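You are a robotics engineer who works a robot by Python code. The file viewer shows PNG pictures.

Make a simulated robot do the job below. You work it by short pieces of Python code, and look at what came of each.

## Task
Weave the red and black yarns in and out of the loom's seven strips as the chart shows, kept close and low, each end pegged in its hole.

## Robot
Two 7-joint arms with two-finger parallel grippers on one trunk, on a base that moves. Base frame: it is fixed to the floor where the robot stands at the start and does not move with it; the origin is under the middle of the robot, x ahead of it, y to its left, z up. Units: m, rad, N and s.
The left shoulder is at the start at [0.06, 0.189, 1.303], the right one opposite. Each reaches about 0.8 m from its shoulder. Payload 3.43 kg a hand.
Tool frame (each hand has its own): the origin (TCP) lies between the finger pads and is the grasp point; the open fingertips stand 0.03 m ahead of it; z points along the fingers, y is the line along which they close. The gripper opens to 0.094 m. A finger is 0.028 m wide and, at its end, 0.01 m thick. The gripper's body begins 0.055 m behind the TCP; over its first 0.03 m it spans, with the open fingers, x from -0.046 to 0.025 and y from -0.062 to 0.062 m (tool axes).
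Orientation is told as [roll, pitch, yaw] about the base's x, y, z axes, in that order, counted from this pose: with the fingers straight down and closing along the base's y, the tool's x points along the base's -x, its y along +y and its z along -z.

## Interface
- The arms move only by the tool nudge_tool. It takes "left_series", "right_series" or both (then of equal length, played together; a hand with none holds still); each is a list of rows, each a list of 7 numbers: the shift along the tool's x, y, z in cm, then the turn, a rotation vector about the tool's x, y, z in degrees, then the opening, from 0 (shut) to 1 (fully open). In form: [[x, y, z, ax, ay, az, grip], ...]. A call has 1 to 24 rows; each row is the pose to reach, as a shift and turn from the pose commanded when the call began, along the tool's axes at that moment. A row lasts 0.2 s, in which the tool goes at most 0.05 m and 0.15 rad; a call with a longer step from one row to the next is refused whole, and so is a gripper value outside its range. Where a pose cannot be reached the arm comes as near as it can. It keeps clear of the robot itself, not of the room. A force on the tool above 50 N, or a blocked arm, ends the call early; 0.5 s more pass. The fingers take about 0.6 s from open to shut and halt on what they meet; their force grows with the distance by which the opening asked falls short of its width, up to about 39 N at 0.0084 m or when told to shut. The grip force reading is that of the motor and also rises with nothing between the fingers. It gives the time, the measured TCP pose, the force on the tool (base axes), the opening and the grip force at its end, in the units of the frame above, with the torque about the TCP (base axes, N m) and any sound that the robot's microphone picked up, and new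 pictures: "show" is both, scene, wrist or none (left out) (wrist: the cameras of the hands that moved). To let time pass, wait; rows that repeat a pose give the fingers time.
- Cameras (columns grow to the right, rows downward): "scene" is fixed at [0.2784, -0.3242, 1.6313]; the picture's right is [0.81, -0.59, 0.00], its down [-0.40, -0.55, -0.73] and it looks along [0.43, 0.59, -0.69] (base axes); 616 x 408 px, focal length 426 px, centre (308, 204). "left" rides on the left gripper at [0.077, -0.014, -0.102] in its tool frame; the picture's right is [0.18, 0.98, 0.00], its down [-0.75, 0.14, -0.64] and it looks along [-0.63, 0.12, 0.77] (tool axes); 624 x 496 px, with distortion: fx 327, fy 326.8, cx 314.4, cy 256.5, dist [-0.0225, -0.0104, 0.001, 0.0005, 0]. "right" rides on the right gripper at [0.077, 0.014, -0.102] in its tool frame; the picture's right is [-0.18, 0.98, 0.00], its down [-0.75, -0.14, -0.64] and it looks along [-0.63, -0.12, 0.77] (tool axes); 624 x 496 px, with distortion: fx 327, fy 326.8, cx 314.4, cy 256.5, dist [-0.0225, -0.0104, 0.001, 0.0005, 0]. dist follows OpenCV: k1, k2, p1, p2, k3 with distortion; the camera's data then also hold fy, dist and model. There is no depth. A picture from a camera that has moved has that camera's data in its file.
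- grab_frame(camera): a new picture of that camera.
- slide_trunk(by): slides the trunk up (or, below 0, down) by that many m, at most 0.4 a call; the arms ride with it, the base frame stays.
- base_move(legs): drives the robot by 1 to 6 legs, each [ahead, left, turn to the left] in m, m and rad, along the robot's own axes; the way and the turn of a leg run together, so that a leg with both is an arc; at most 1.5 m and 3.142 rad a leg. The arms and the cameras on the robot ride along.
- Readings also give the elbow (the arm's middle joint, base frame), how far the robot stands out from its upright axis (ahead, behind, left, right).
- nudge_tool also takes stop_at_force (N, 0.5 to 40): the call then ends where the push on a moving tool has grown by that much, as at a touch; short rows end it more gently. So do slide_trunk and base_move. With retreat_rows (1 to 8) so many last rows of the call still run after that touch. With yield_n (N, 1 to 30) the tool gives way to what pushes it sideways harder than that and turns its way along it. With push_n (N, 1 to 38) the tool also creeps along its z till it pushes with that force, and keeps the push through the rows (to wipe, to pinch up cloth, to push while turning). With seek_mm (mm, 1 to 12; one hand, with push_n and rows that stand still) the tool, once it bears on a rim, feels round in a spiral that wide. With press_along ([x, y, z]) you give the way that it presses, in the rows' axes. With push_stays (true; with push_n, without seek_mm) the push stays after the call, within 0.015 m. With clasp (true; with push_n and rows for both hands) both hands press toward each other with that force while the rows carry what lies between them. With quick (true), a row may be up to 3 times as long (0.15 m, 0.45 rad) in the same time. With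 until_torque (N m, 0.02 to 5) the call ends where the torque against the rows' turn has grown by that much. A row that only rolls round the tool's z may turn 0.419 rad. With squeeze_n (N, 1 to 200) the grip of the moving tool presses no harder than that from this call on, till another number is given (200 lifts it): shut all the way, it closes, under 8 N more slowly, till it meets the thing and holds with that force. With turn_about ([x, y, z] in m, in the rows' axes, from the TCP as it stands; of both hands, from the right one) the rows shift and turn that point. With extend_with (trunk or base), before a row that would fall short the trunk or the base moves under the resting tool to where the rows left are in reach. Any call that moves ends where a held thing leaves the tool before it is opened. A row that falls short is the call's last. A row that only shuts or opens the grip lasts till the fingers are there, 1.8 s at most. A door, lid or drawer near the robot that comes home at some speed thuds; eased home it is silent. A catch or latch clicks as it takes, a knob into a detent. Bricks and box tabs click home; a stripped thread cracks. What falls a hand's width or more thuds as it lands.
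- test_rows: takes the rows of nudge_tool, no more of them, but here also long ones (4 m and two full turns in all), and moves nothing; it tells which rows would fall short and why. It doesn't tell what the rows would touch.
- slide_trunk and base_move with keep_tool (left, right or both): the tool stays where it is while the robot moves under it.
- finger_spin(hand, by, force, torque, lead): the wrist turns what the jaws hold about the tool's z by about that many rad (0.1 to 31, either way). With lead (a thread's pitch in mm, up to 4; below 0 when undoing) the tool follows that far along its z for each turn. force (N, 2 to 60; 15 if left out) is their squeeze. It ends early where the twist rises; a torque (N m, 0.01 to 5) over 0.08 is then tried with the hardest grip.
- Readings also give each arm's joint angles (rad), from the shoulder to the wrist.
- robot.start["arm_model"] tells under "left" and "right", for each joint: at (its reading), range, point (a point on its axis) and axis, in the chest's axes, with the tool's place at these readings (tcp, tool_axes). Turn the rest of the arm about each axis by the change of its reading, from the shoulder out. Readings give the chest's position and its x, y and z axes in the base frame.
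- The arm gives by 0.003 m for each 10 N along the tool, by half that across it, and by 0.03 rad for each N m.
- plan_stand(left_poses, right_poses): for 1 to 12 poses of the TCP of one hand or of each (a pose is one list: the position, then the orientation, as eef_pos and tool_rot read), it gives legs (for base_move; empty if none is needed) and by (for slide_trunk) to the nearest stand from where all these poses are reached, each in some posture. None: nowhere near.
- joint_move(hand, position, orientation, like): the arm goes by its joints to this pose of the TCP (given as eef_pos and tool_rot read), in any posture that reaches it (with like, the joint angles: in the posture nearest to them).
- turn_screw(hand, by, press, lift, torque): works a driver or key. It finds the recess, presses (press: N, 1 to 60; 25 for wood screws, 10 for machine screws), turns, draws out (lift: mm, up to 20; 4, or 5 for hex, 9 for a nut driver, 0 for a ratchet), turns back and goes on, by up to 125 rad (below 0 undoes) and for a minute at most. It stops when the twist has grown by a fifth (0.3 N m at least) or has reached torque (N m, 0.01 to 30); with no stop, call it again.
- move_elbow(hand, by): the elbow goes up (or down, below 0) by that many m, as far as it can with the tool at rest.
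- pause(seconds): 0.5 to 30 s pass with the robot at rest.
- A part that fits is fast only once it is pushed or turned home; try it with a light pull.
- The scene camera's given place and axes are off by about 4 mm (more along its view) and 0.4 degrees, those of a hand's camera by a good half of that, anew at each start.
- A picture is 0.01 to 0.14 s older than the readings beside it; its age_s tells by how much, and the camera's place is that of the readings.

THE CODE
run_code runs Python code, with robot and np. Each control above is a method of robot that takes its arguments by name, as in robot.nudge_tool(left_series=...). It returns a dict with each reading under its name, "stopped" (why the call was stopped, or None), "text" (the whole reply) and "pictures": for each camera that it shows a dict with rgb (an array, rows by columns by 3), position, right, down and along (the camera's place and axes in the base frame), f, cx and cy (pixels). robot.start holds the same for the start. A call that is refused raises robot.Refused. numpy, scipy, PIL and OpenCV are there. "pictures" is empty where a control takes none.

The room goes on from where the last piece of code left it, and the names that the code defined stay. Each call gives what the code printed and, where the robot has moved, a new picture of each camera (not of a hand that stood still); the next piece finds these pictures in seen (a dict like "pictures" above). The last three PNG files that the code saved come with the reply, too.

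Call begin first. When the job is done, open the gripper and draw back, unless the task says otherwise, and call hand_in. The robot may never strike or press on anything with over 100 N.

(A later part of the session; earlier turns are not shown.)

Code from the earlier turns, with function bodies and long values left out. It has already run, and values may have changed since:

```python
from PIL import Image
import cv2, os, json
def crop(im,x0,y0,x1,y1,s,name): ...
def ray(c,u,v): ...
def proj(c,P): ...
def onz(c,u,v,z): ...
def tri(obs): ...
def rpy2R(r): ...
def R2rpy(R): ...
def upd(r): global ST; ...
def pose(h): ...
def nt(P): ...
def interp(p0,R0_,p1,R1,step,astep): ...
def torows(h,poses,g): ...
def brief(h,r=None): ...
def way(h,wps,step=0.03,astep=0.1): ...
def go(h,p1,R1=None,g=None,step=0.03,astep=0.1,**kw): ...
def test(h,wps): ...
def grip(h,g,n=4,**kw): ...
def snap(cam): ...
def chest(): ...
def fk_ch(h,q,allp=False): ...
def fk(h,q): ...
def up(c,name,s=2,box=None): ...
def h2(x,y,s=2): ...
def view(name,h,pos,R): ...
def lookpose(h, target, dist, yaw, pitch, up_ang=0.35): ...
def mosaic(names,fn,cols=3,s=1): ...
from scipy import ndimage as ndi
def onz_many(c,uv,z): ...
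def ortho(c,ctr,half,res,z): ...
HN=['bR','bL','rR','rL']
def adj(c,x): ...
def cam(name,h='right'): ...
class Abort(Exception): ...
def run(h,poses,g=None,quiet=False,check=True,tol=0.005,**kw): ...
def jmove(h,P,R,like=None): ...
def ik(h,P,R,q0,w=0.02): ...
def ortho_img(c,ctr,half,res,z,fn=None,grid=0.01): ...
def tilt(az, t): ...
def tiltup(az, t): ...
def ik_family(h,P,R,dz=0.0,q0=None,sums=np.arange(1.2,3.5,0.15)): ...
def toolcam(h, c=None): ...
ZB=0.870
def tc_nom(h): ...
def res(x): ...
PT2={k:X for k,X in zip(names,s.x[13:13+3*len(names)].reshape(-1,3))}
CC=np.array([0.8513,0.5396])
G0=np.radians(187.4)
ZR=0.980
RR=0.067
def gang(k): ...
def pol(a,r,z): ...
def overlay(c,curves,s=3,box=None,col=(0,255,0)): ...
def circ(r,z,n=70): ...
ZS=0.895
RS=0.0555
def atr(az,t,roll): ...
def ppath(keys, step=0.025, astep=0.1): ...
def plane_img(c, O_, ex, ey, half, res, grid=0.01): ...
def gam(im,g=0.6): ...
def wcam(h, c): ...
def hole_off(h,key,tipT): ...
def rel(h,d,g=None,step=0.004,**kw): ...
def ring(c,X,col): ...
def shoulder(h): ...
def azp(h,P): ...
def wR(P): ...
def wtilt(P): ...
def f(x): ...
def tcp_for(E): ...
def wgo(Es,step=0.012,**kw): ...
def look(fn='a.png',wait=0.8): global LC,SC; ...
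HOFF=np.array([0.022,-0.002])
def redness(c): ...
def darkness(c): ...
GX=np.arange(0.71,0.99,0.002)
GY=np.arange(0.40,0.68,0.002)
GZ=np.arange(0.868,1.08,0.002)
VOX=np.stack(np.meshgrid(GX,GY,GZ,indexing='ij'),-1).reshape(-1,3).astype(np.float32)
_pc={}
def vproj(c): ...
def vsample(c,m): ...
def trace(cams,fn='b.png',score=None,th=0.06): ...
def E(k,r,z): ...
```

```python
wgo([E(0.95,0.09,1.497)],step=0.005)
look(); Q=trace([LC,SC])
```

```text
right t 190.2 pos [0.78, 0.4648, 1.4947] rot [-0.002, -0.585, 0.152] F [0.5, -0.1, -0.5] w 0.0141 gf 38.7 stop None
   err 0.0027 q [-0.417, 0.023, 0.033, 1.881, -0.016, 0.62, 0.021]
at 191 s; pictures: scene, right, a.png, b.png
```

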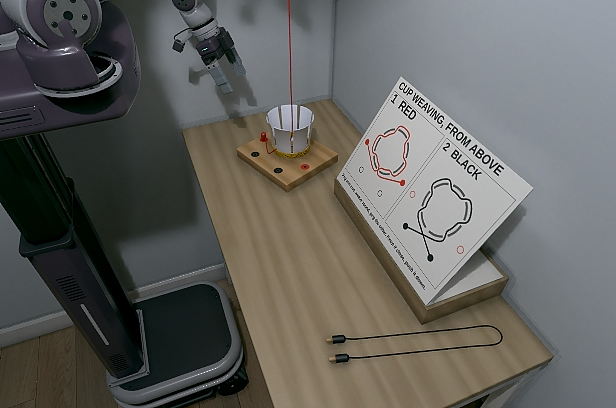

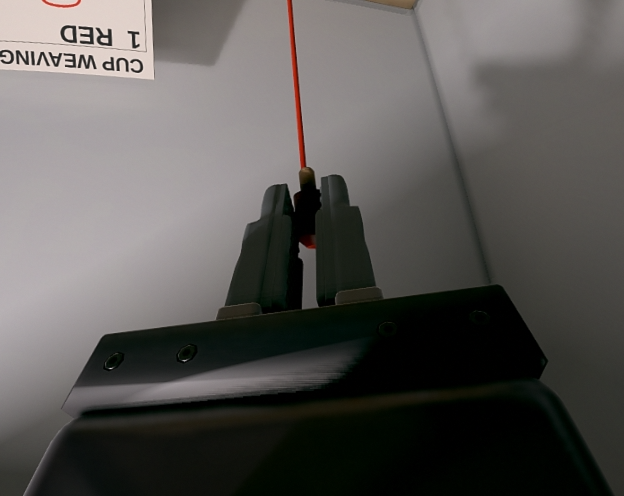

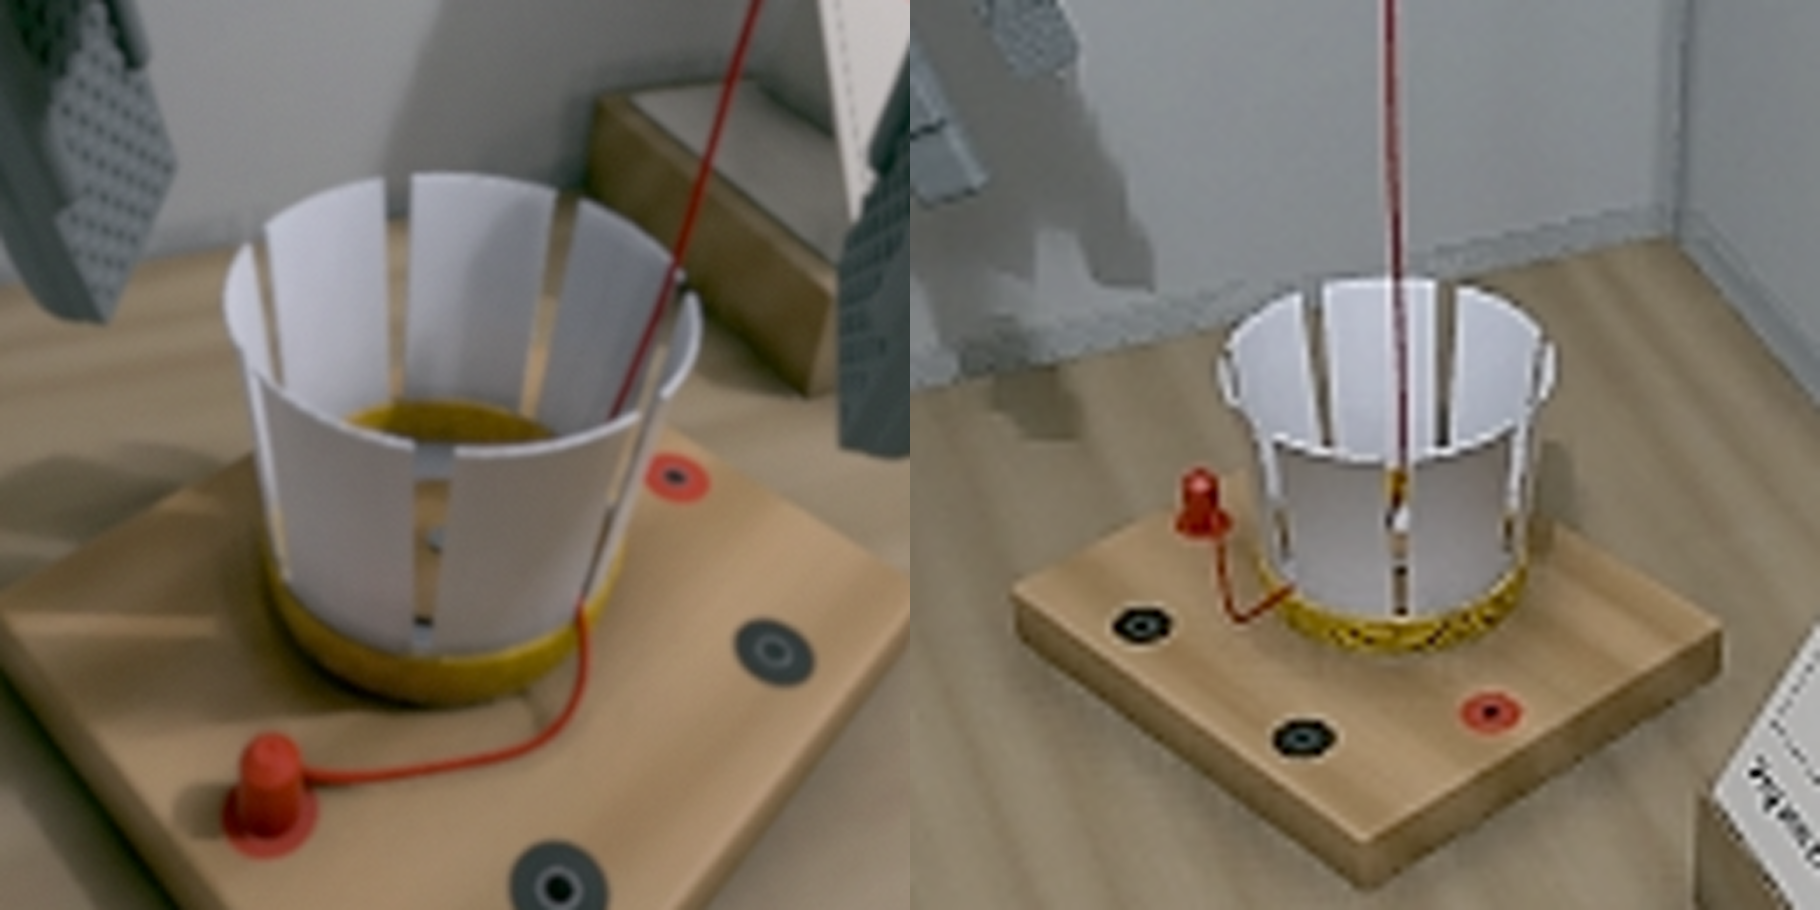

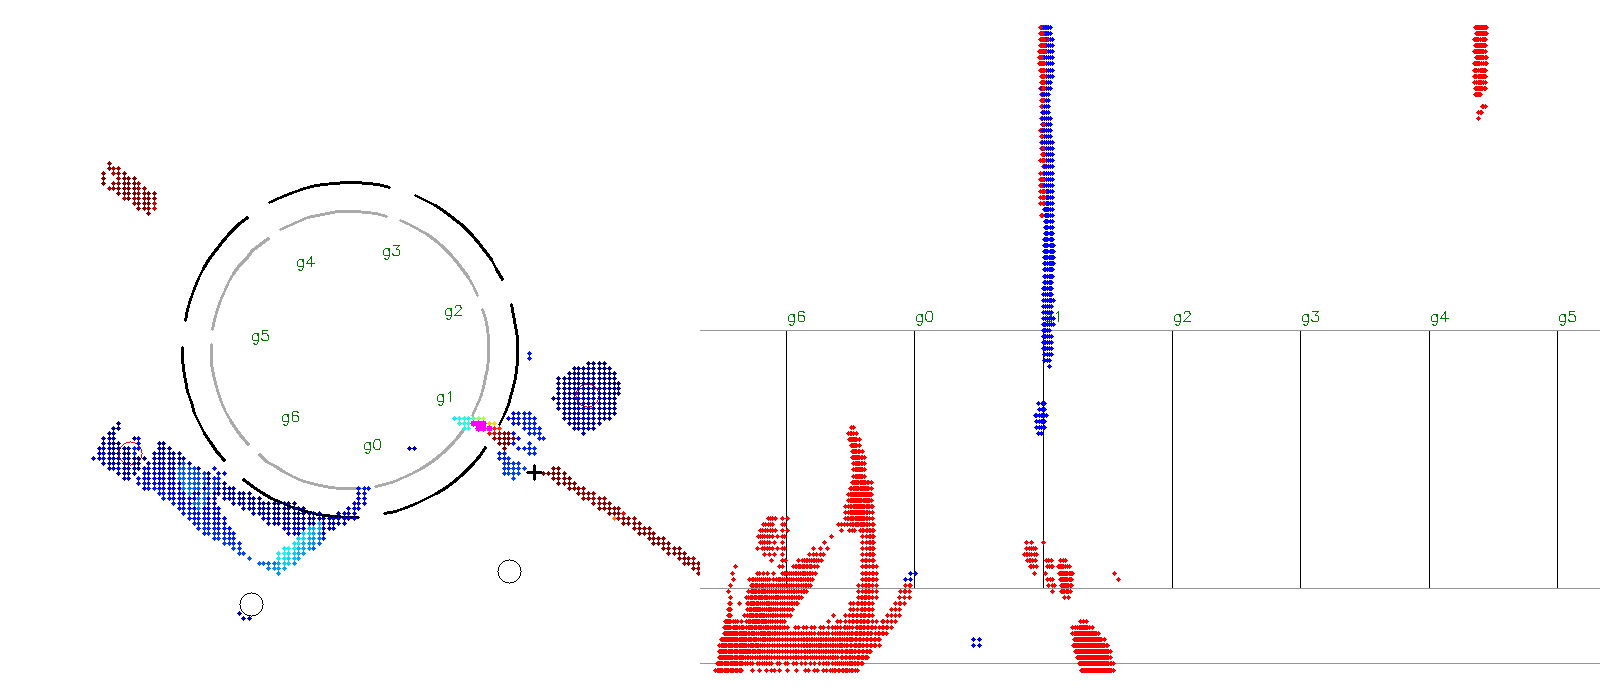

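```python
wgo([E(0.93,0.15,1.492),E(1.1,0.17,1.482)],step=0.007)
look(); Q=trace([LC,SC])
```

```text
right t 194.3 pos [0.7542, 0.3885, 1.4822] rot [-0.003, -0.539, -0.017] F [0.5, -0.4, -0.3] w 0.0141 gf 38.9 stop None
   err 0.0012 q [-0.23, -0.054, 0.056, 1.972, 0.005, 0.628, -0.014]
at 195 s; pictures: scene, right, a.png, b.png
```

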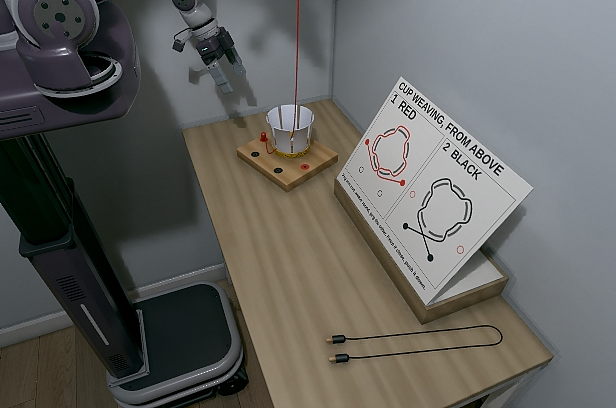

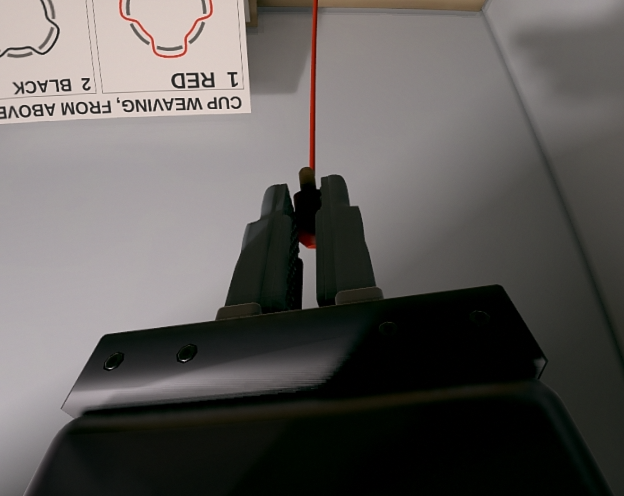

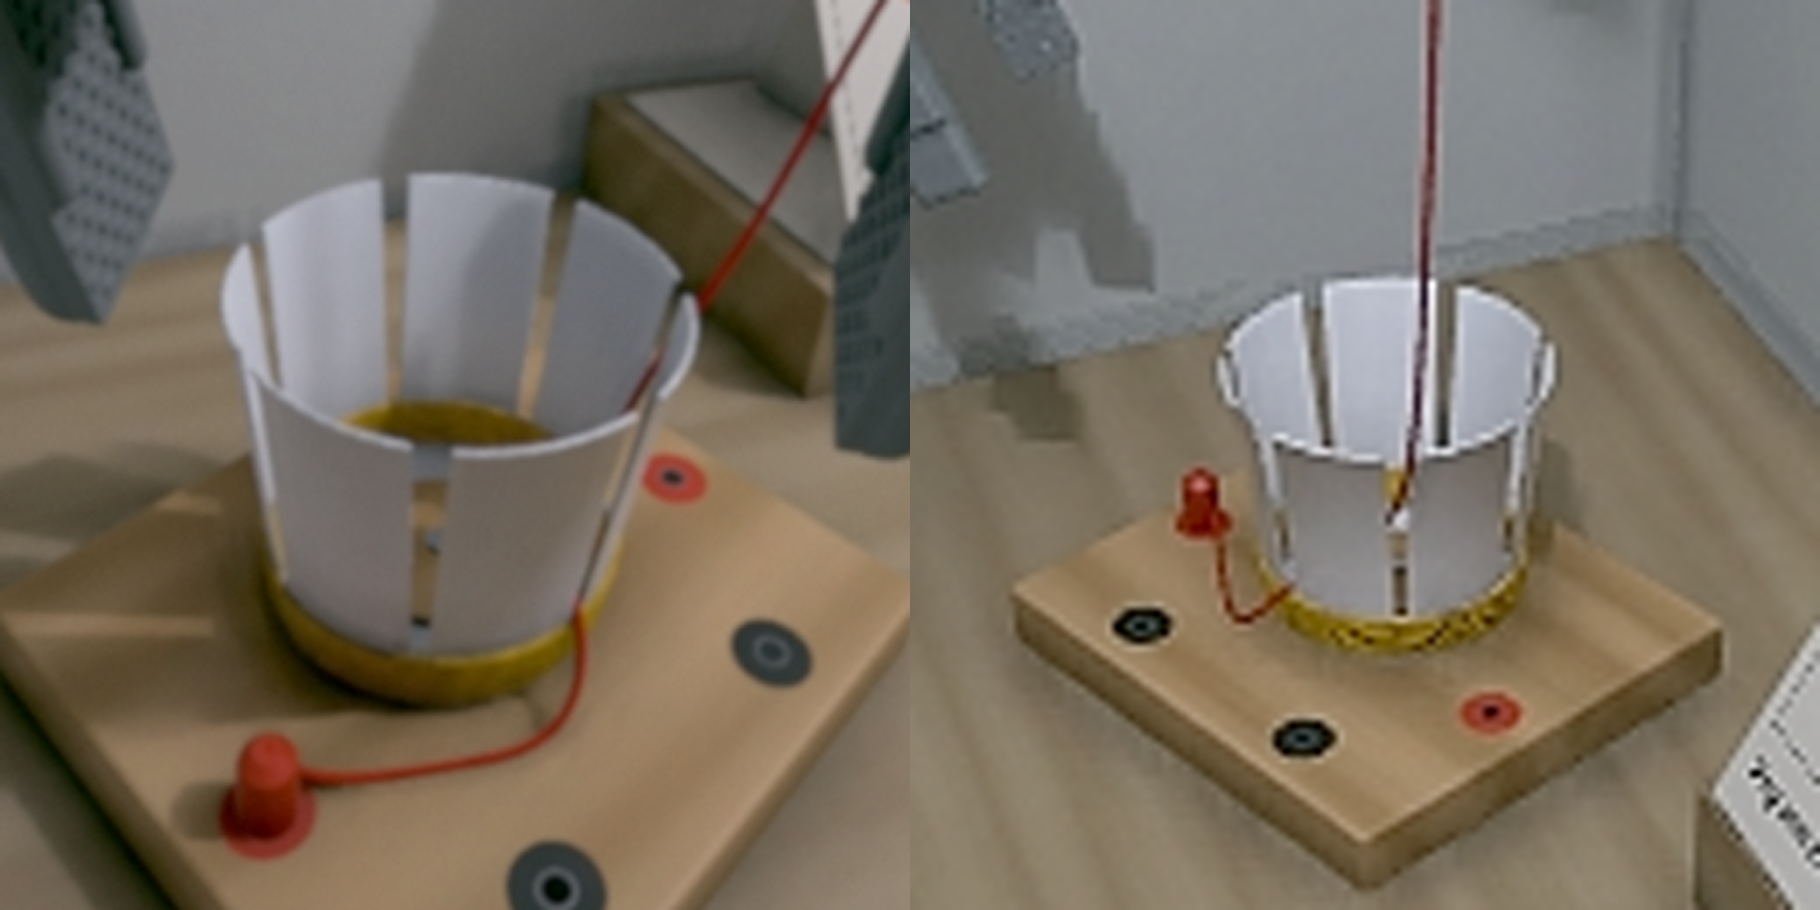

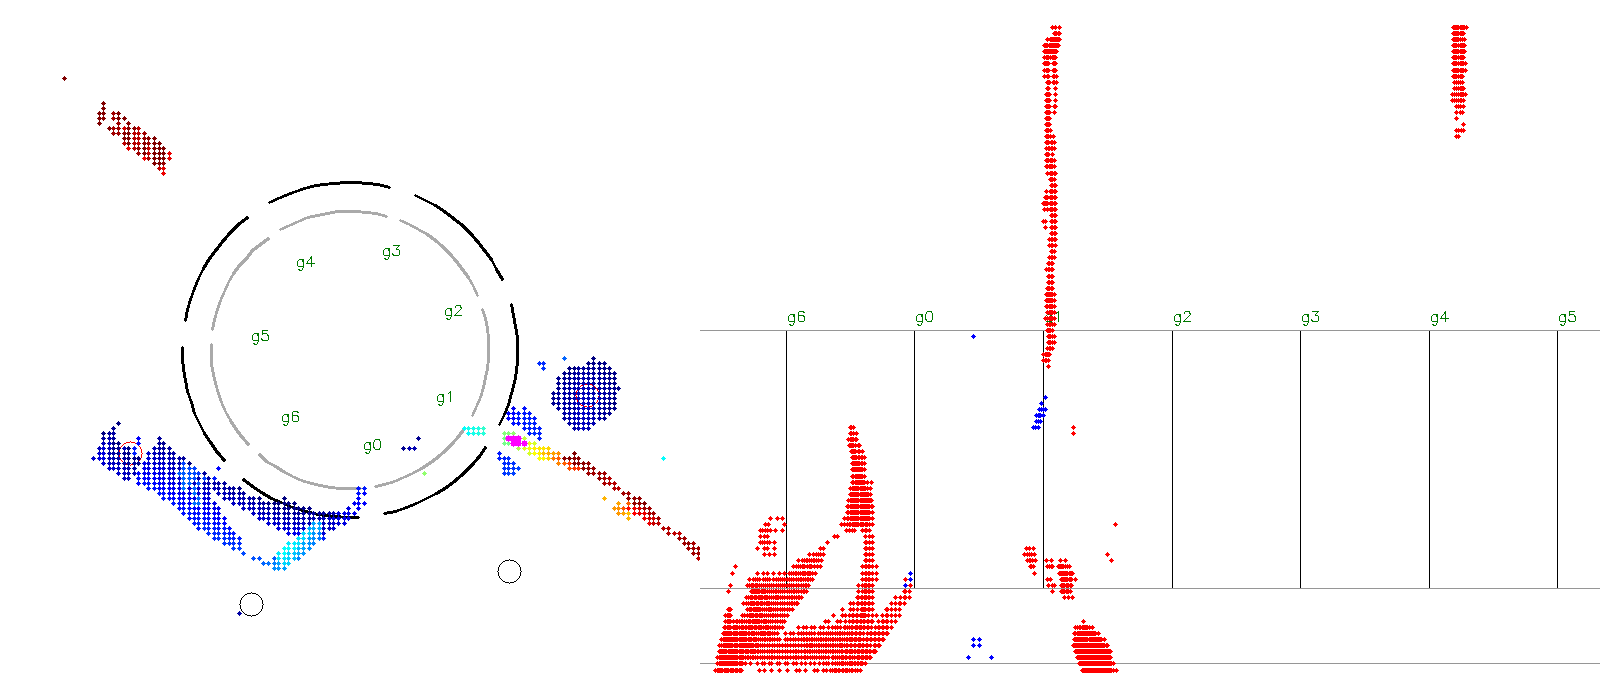

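```python
wgo([E(1.3,0.22,1.445),E(1.7,0.23,1.41)],step=0.01)
look(); Q=trace([LC,SC])
```

```text
right t 198.8 pos [0.8485, 0.3152, 1.4084] rot [0.001, -0.491, -0.169] F [0.8, 0.4, 0.9] w 0.0141 gf 38.8 stop None
   err 0.0020 q [-0.089, 0.323, 0.101, 1.672, 0.005, 0.553, -0.007]
at 200 s; pictures: scene, right, a.png, b.png
```

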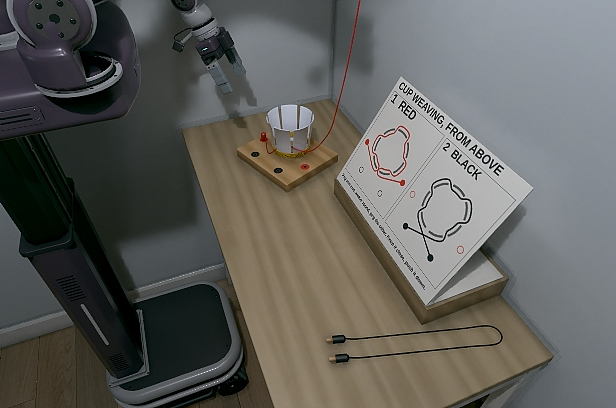

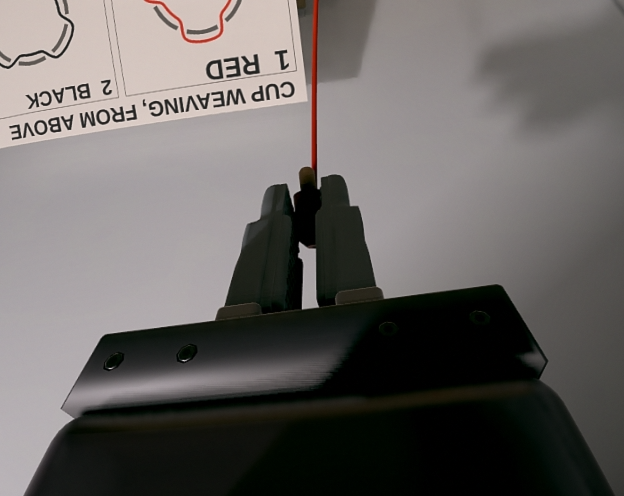

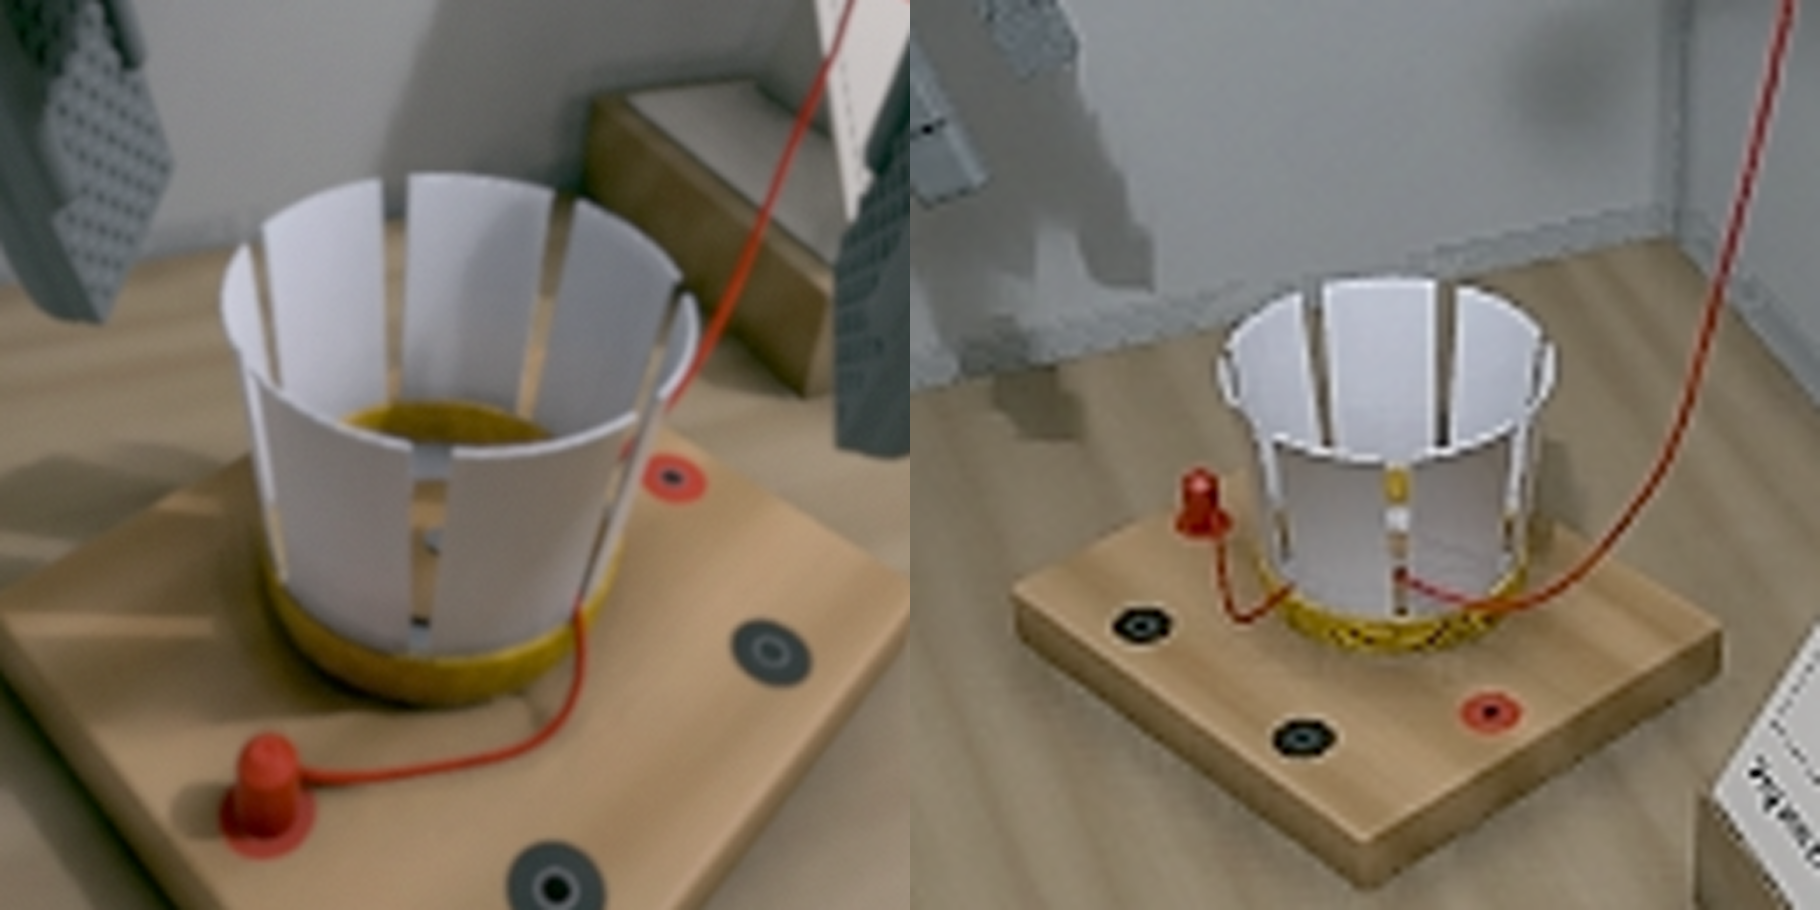

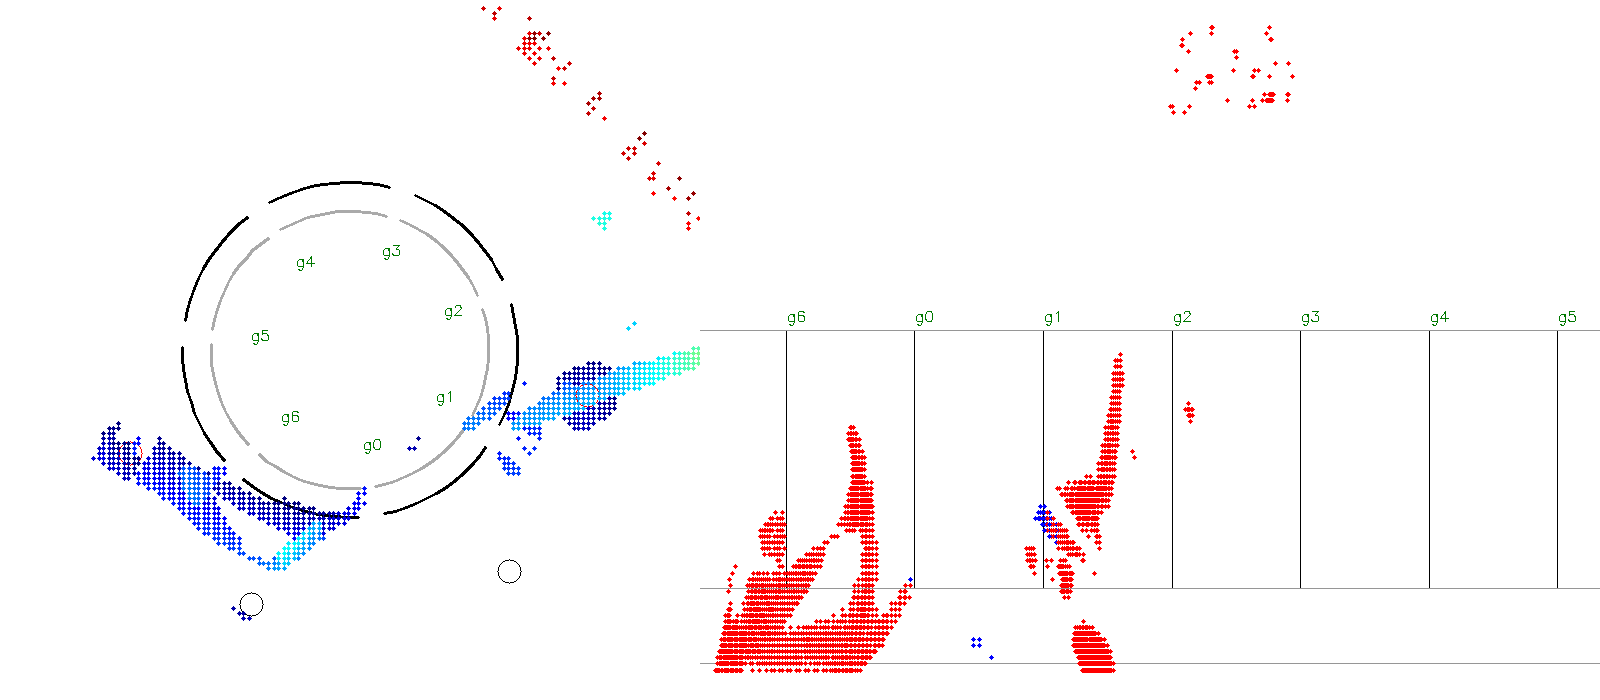

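```python
wgo([E(1.75,0.23,1.365)],step=0.01)
look('c.png')
wgo([E(2.0,0.17,1.41),E(2.1,0.10,1.44)],step=0.01)
look(); Q=trace([LC,SC])
```

```text
right t 201.1 pos [0.8608, 0.3194, 1.3649] rot [0.003, -0.42, -0.16] F [-0.4, 0.1, -1.4] w 0.0141 gf 38.2 stop None
   err 0.0026 q [-0.098, 0.429, 0.126, 1.614, 0.007, 0.552, -0.007]
right t 206.0 pos [0.8746, 0.4482, 1.441] rot [0.009, -0.562, 0.094] F [-0.2, 0.5, 0.0] w 0.0141 gf 39.1 stop None
   err 0.0029 q [-0.353, 0.328, 0.08, 1.595, 0.014, 0.572, -0.012]
at 207 s; pictures: scene, right, c.png, a.png, b.png
```

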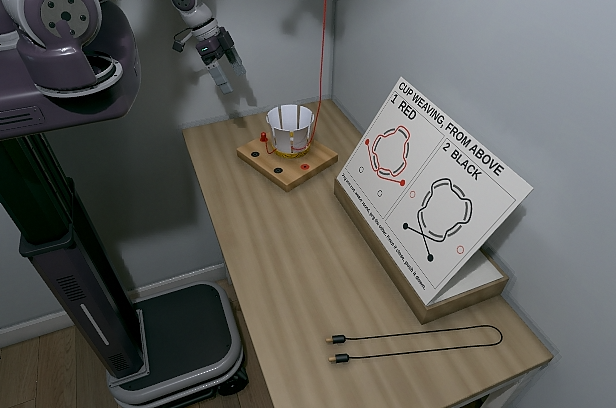

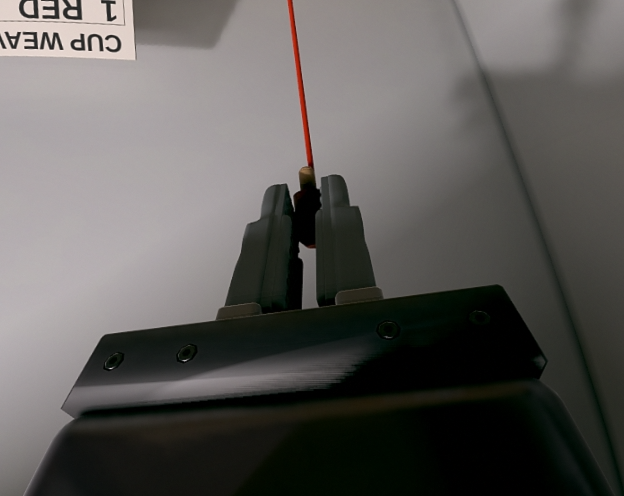

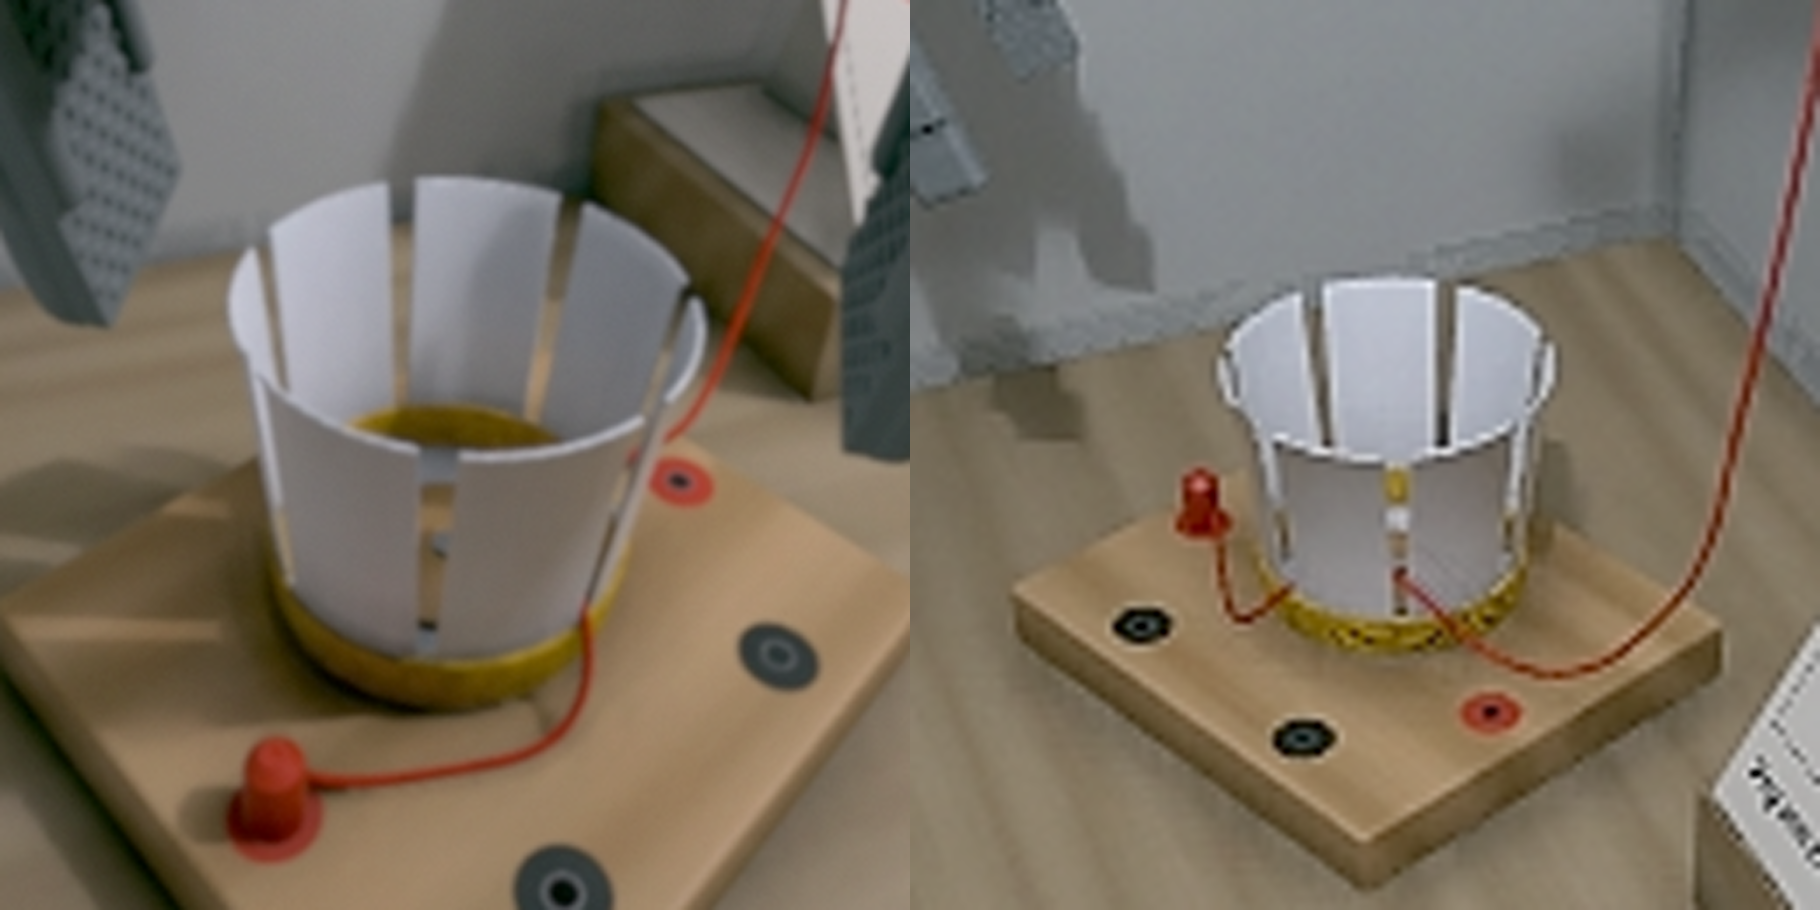

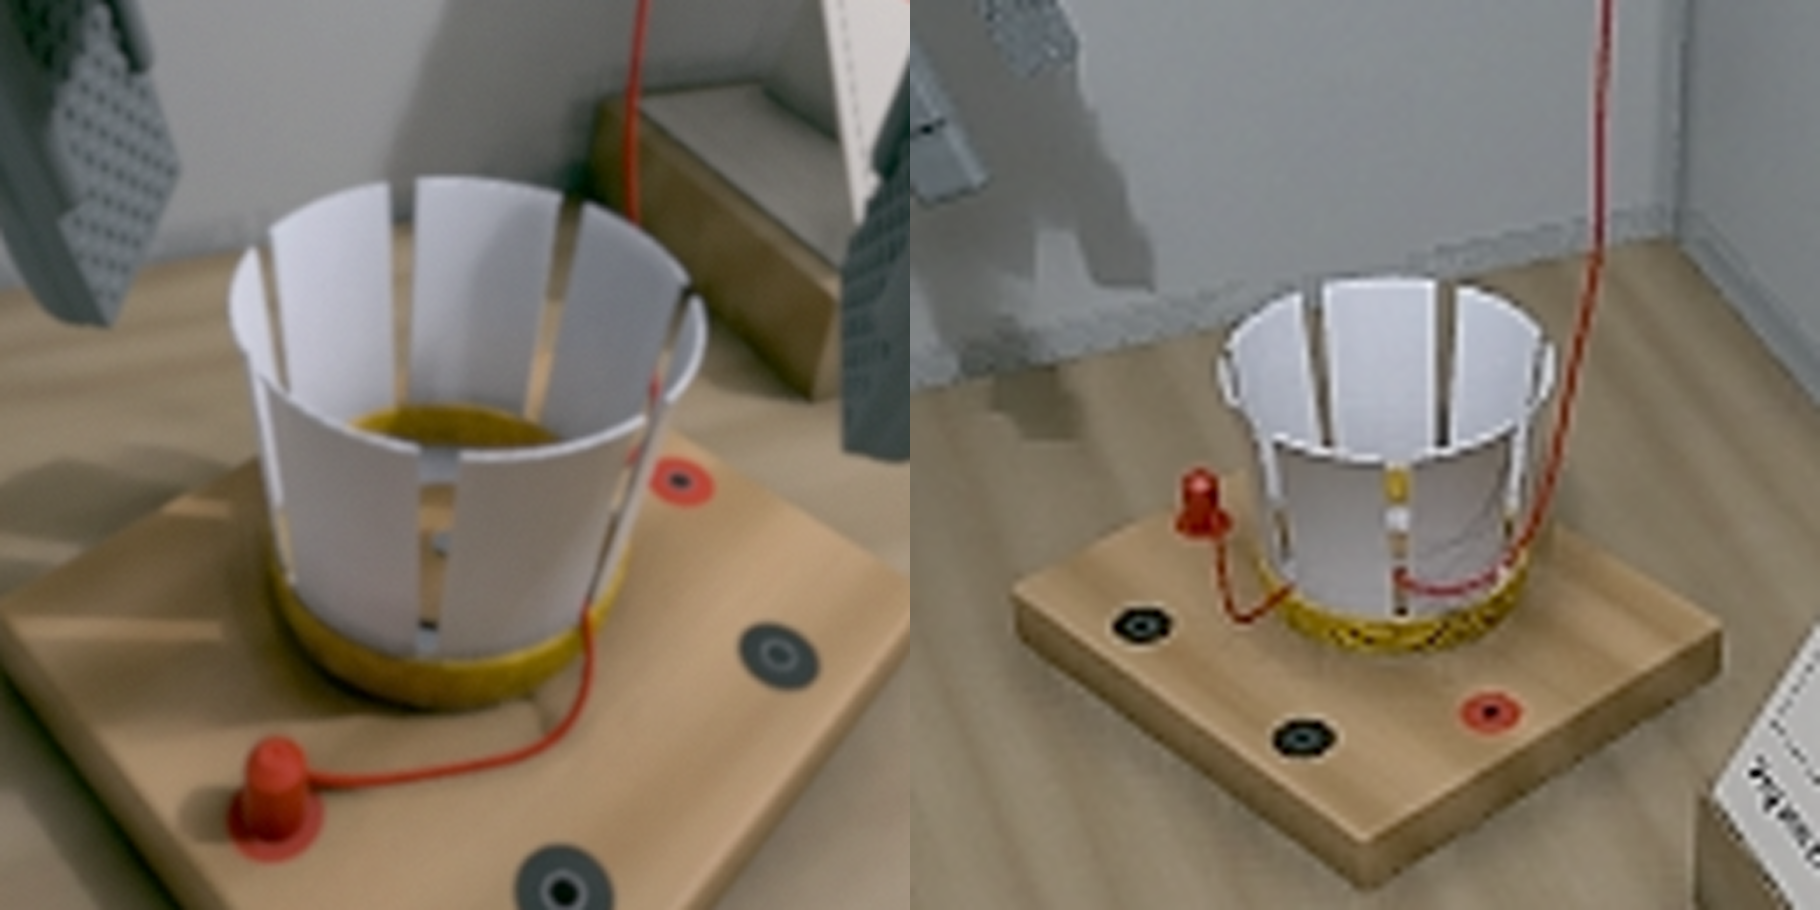

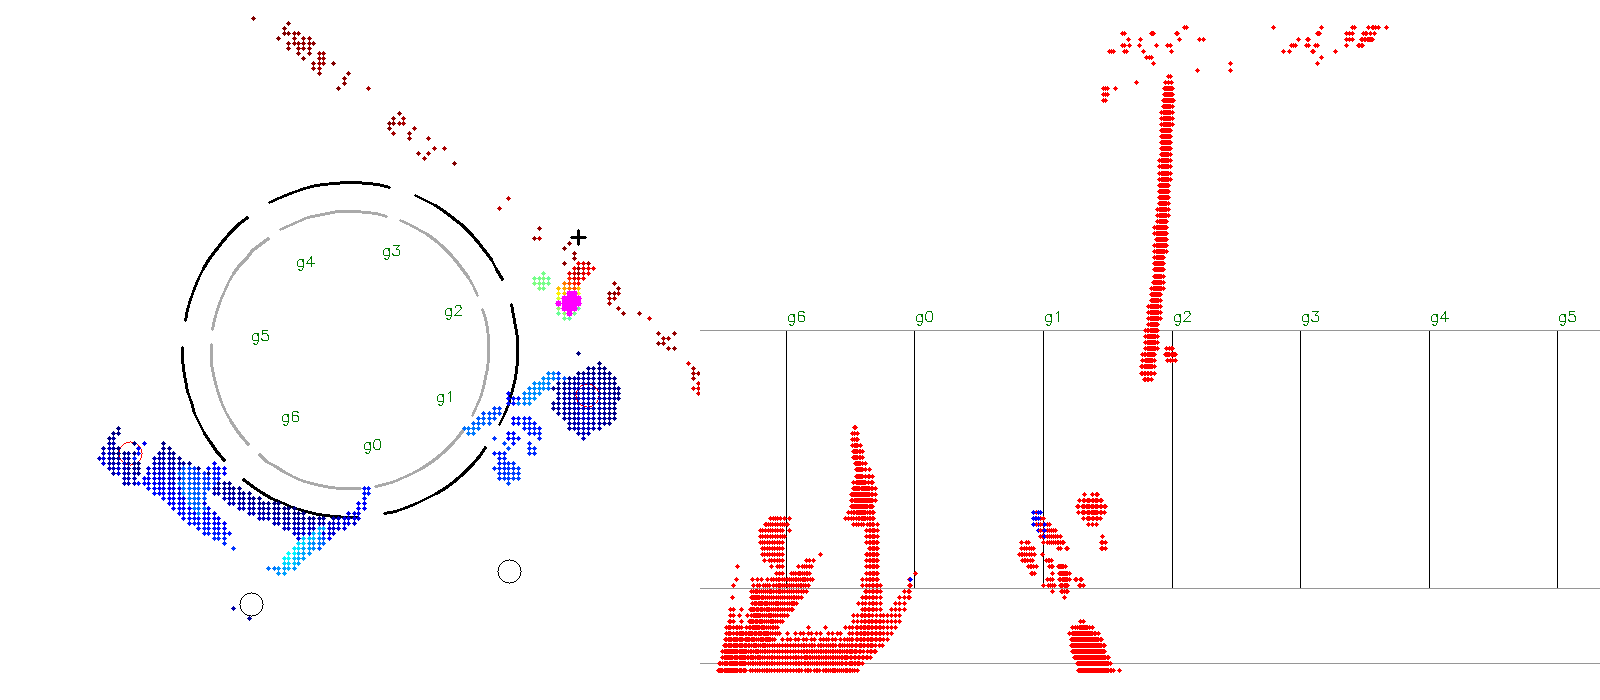

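```python
wgo([E(2.2,0.075,1.44),E(2.5,0.035,1.437)],step=0.005)
look(); Q=trace([LC,SC])
```

```text
right t 210.3 pos [0.8519, 0.5132, 1.4359] rot [-0.006, -0.555, 0.232] F [-0.5, 0.4, 1.4] w 0.0141 gf 39.1 stop None
   err 0.0030 q [-0.485, 0.305, 0.089, 1.655, -0.003, 0.536, -0.002]
at 211 s; pictures: scene, right, a.png, b.png
```

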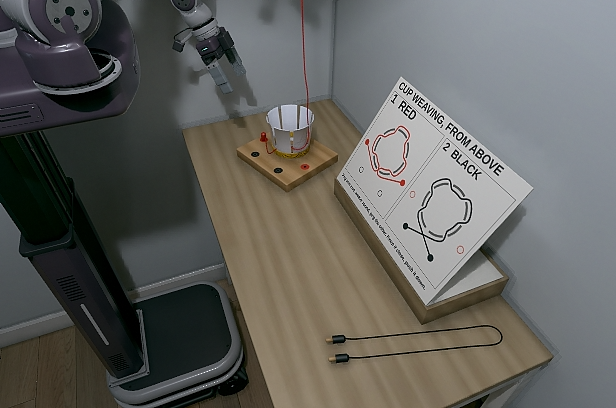

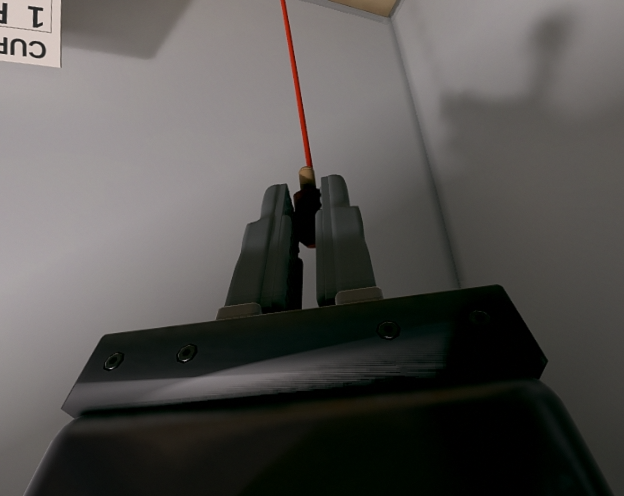

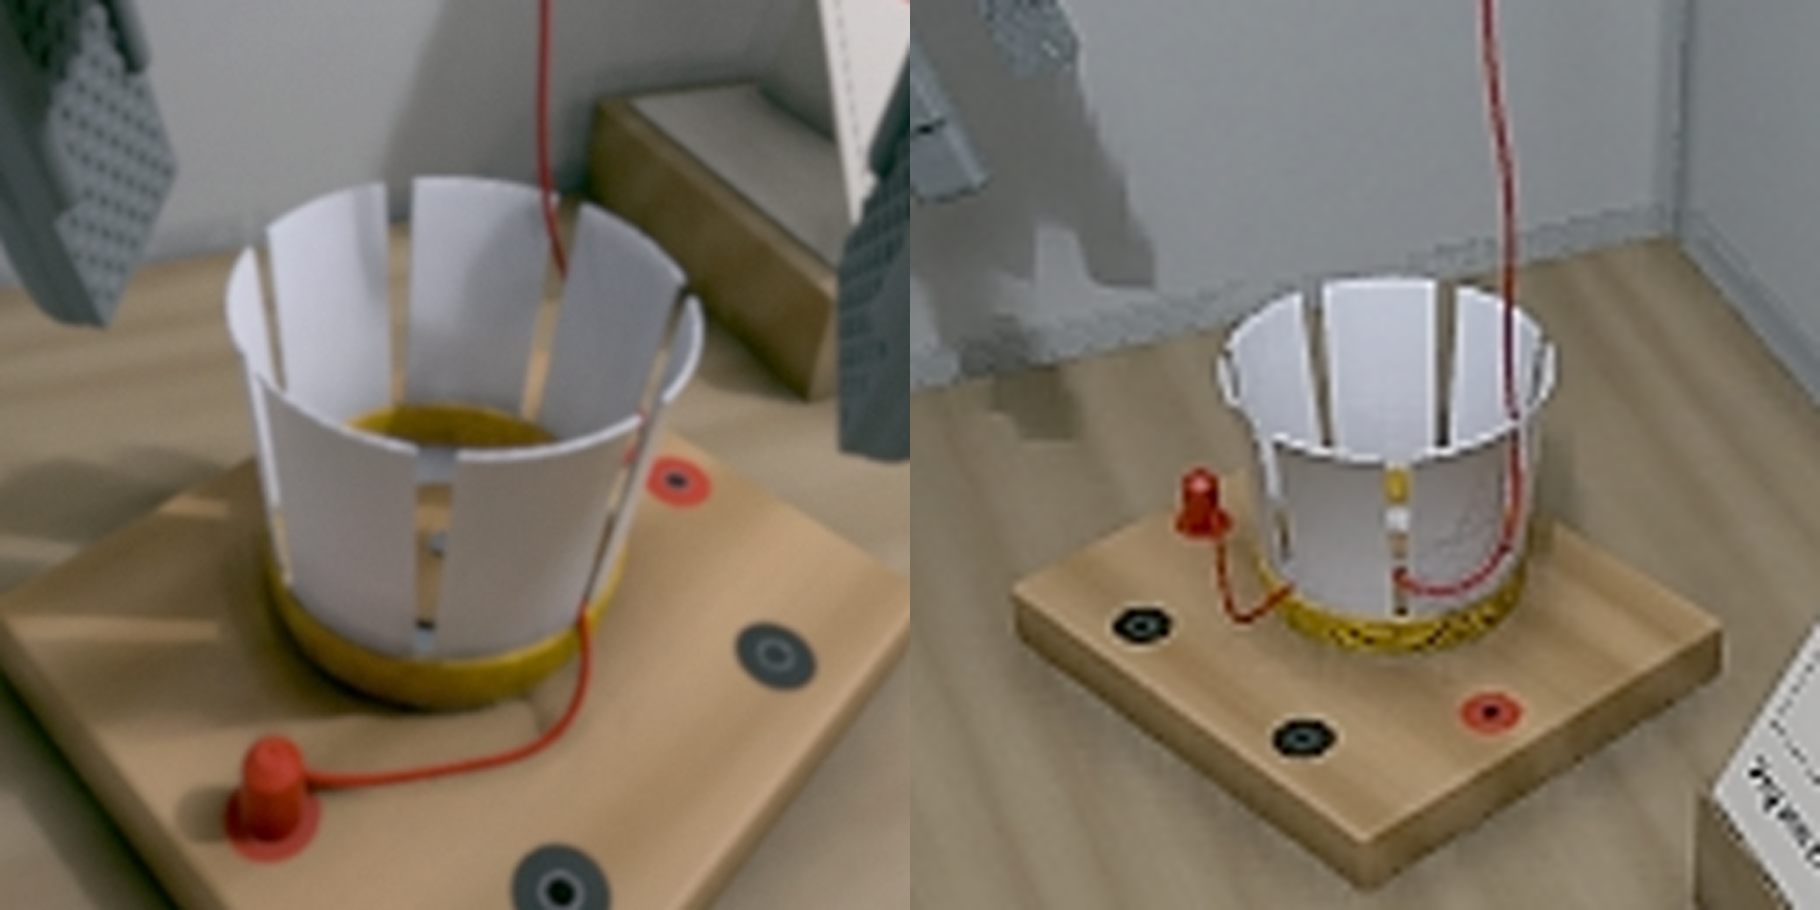

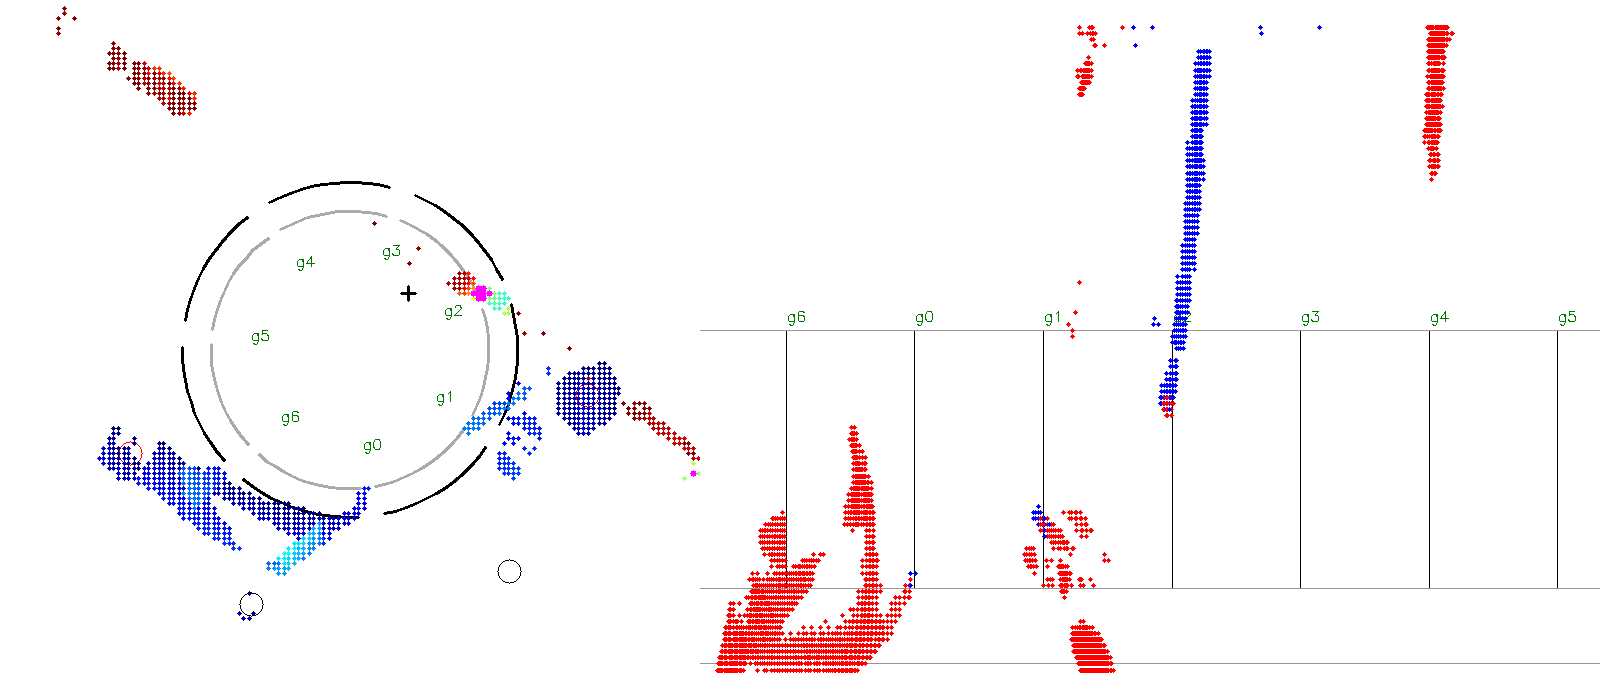

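```python
wgo([E(5.0,0.03,1.42),E(5.0,0.055,1.375)],step=0.007)
look('c.png')
wgo([E(3.6,0.04,1.385),E(3.0,0.055,1.395)],step=0.006)
look(); Q=trace([LC,SC])
```

```text
right t 215.6 pos [0.8365, 0.5867, 1.3764] rot [0.004, -0.433, 0.373] F [-0.8, -0.3, -0.5] w 0.0141 gf 38.8 stop None
   err 0.0023 q [-0.63, 0.435, 0.122, 1.588, 0.007, 0.562, -0.007]
right t 219.7 pos [0.882, 0.5207, 1.393] rot [-0.002, -0.506, 0.23] F [0.3, 0.4, -0.2] w 0.0141 gf 38.6 stop None
   err 0.0024 q [-0.487, 0.459, 0.106, 1.525, -0.005, 0.545, 0.003]
at 221 s; pictures: scene, right, c.png, a.png, b.png
```

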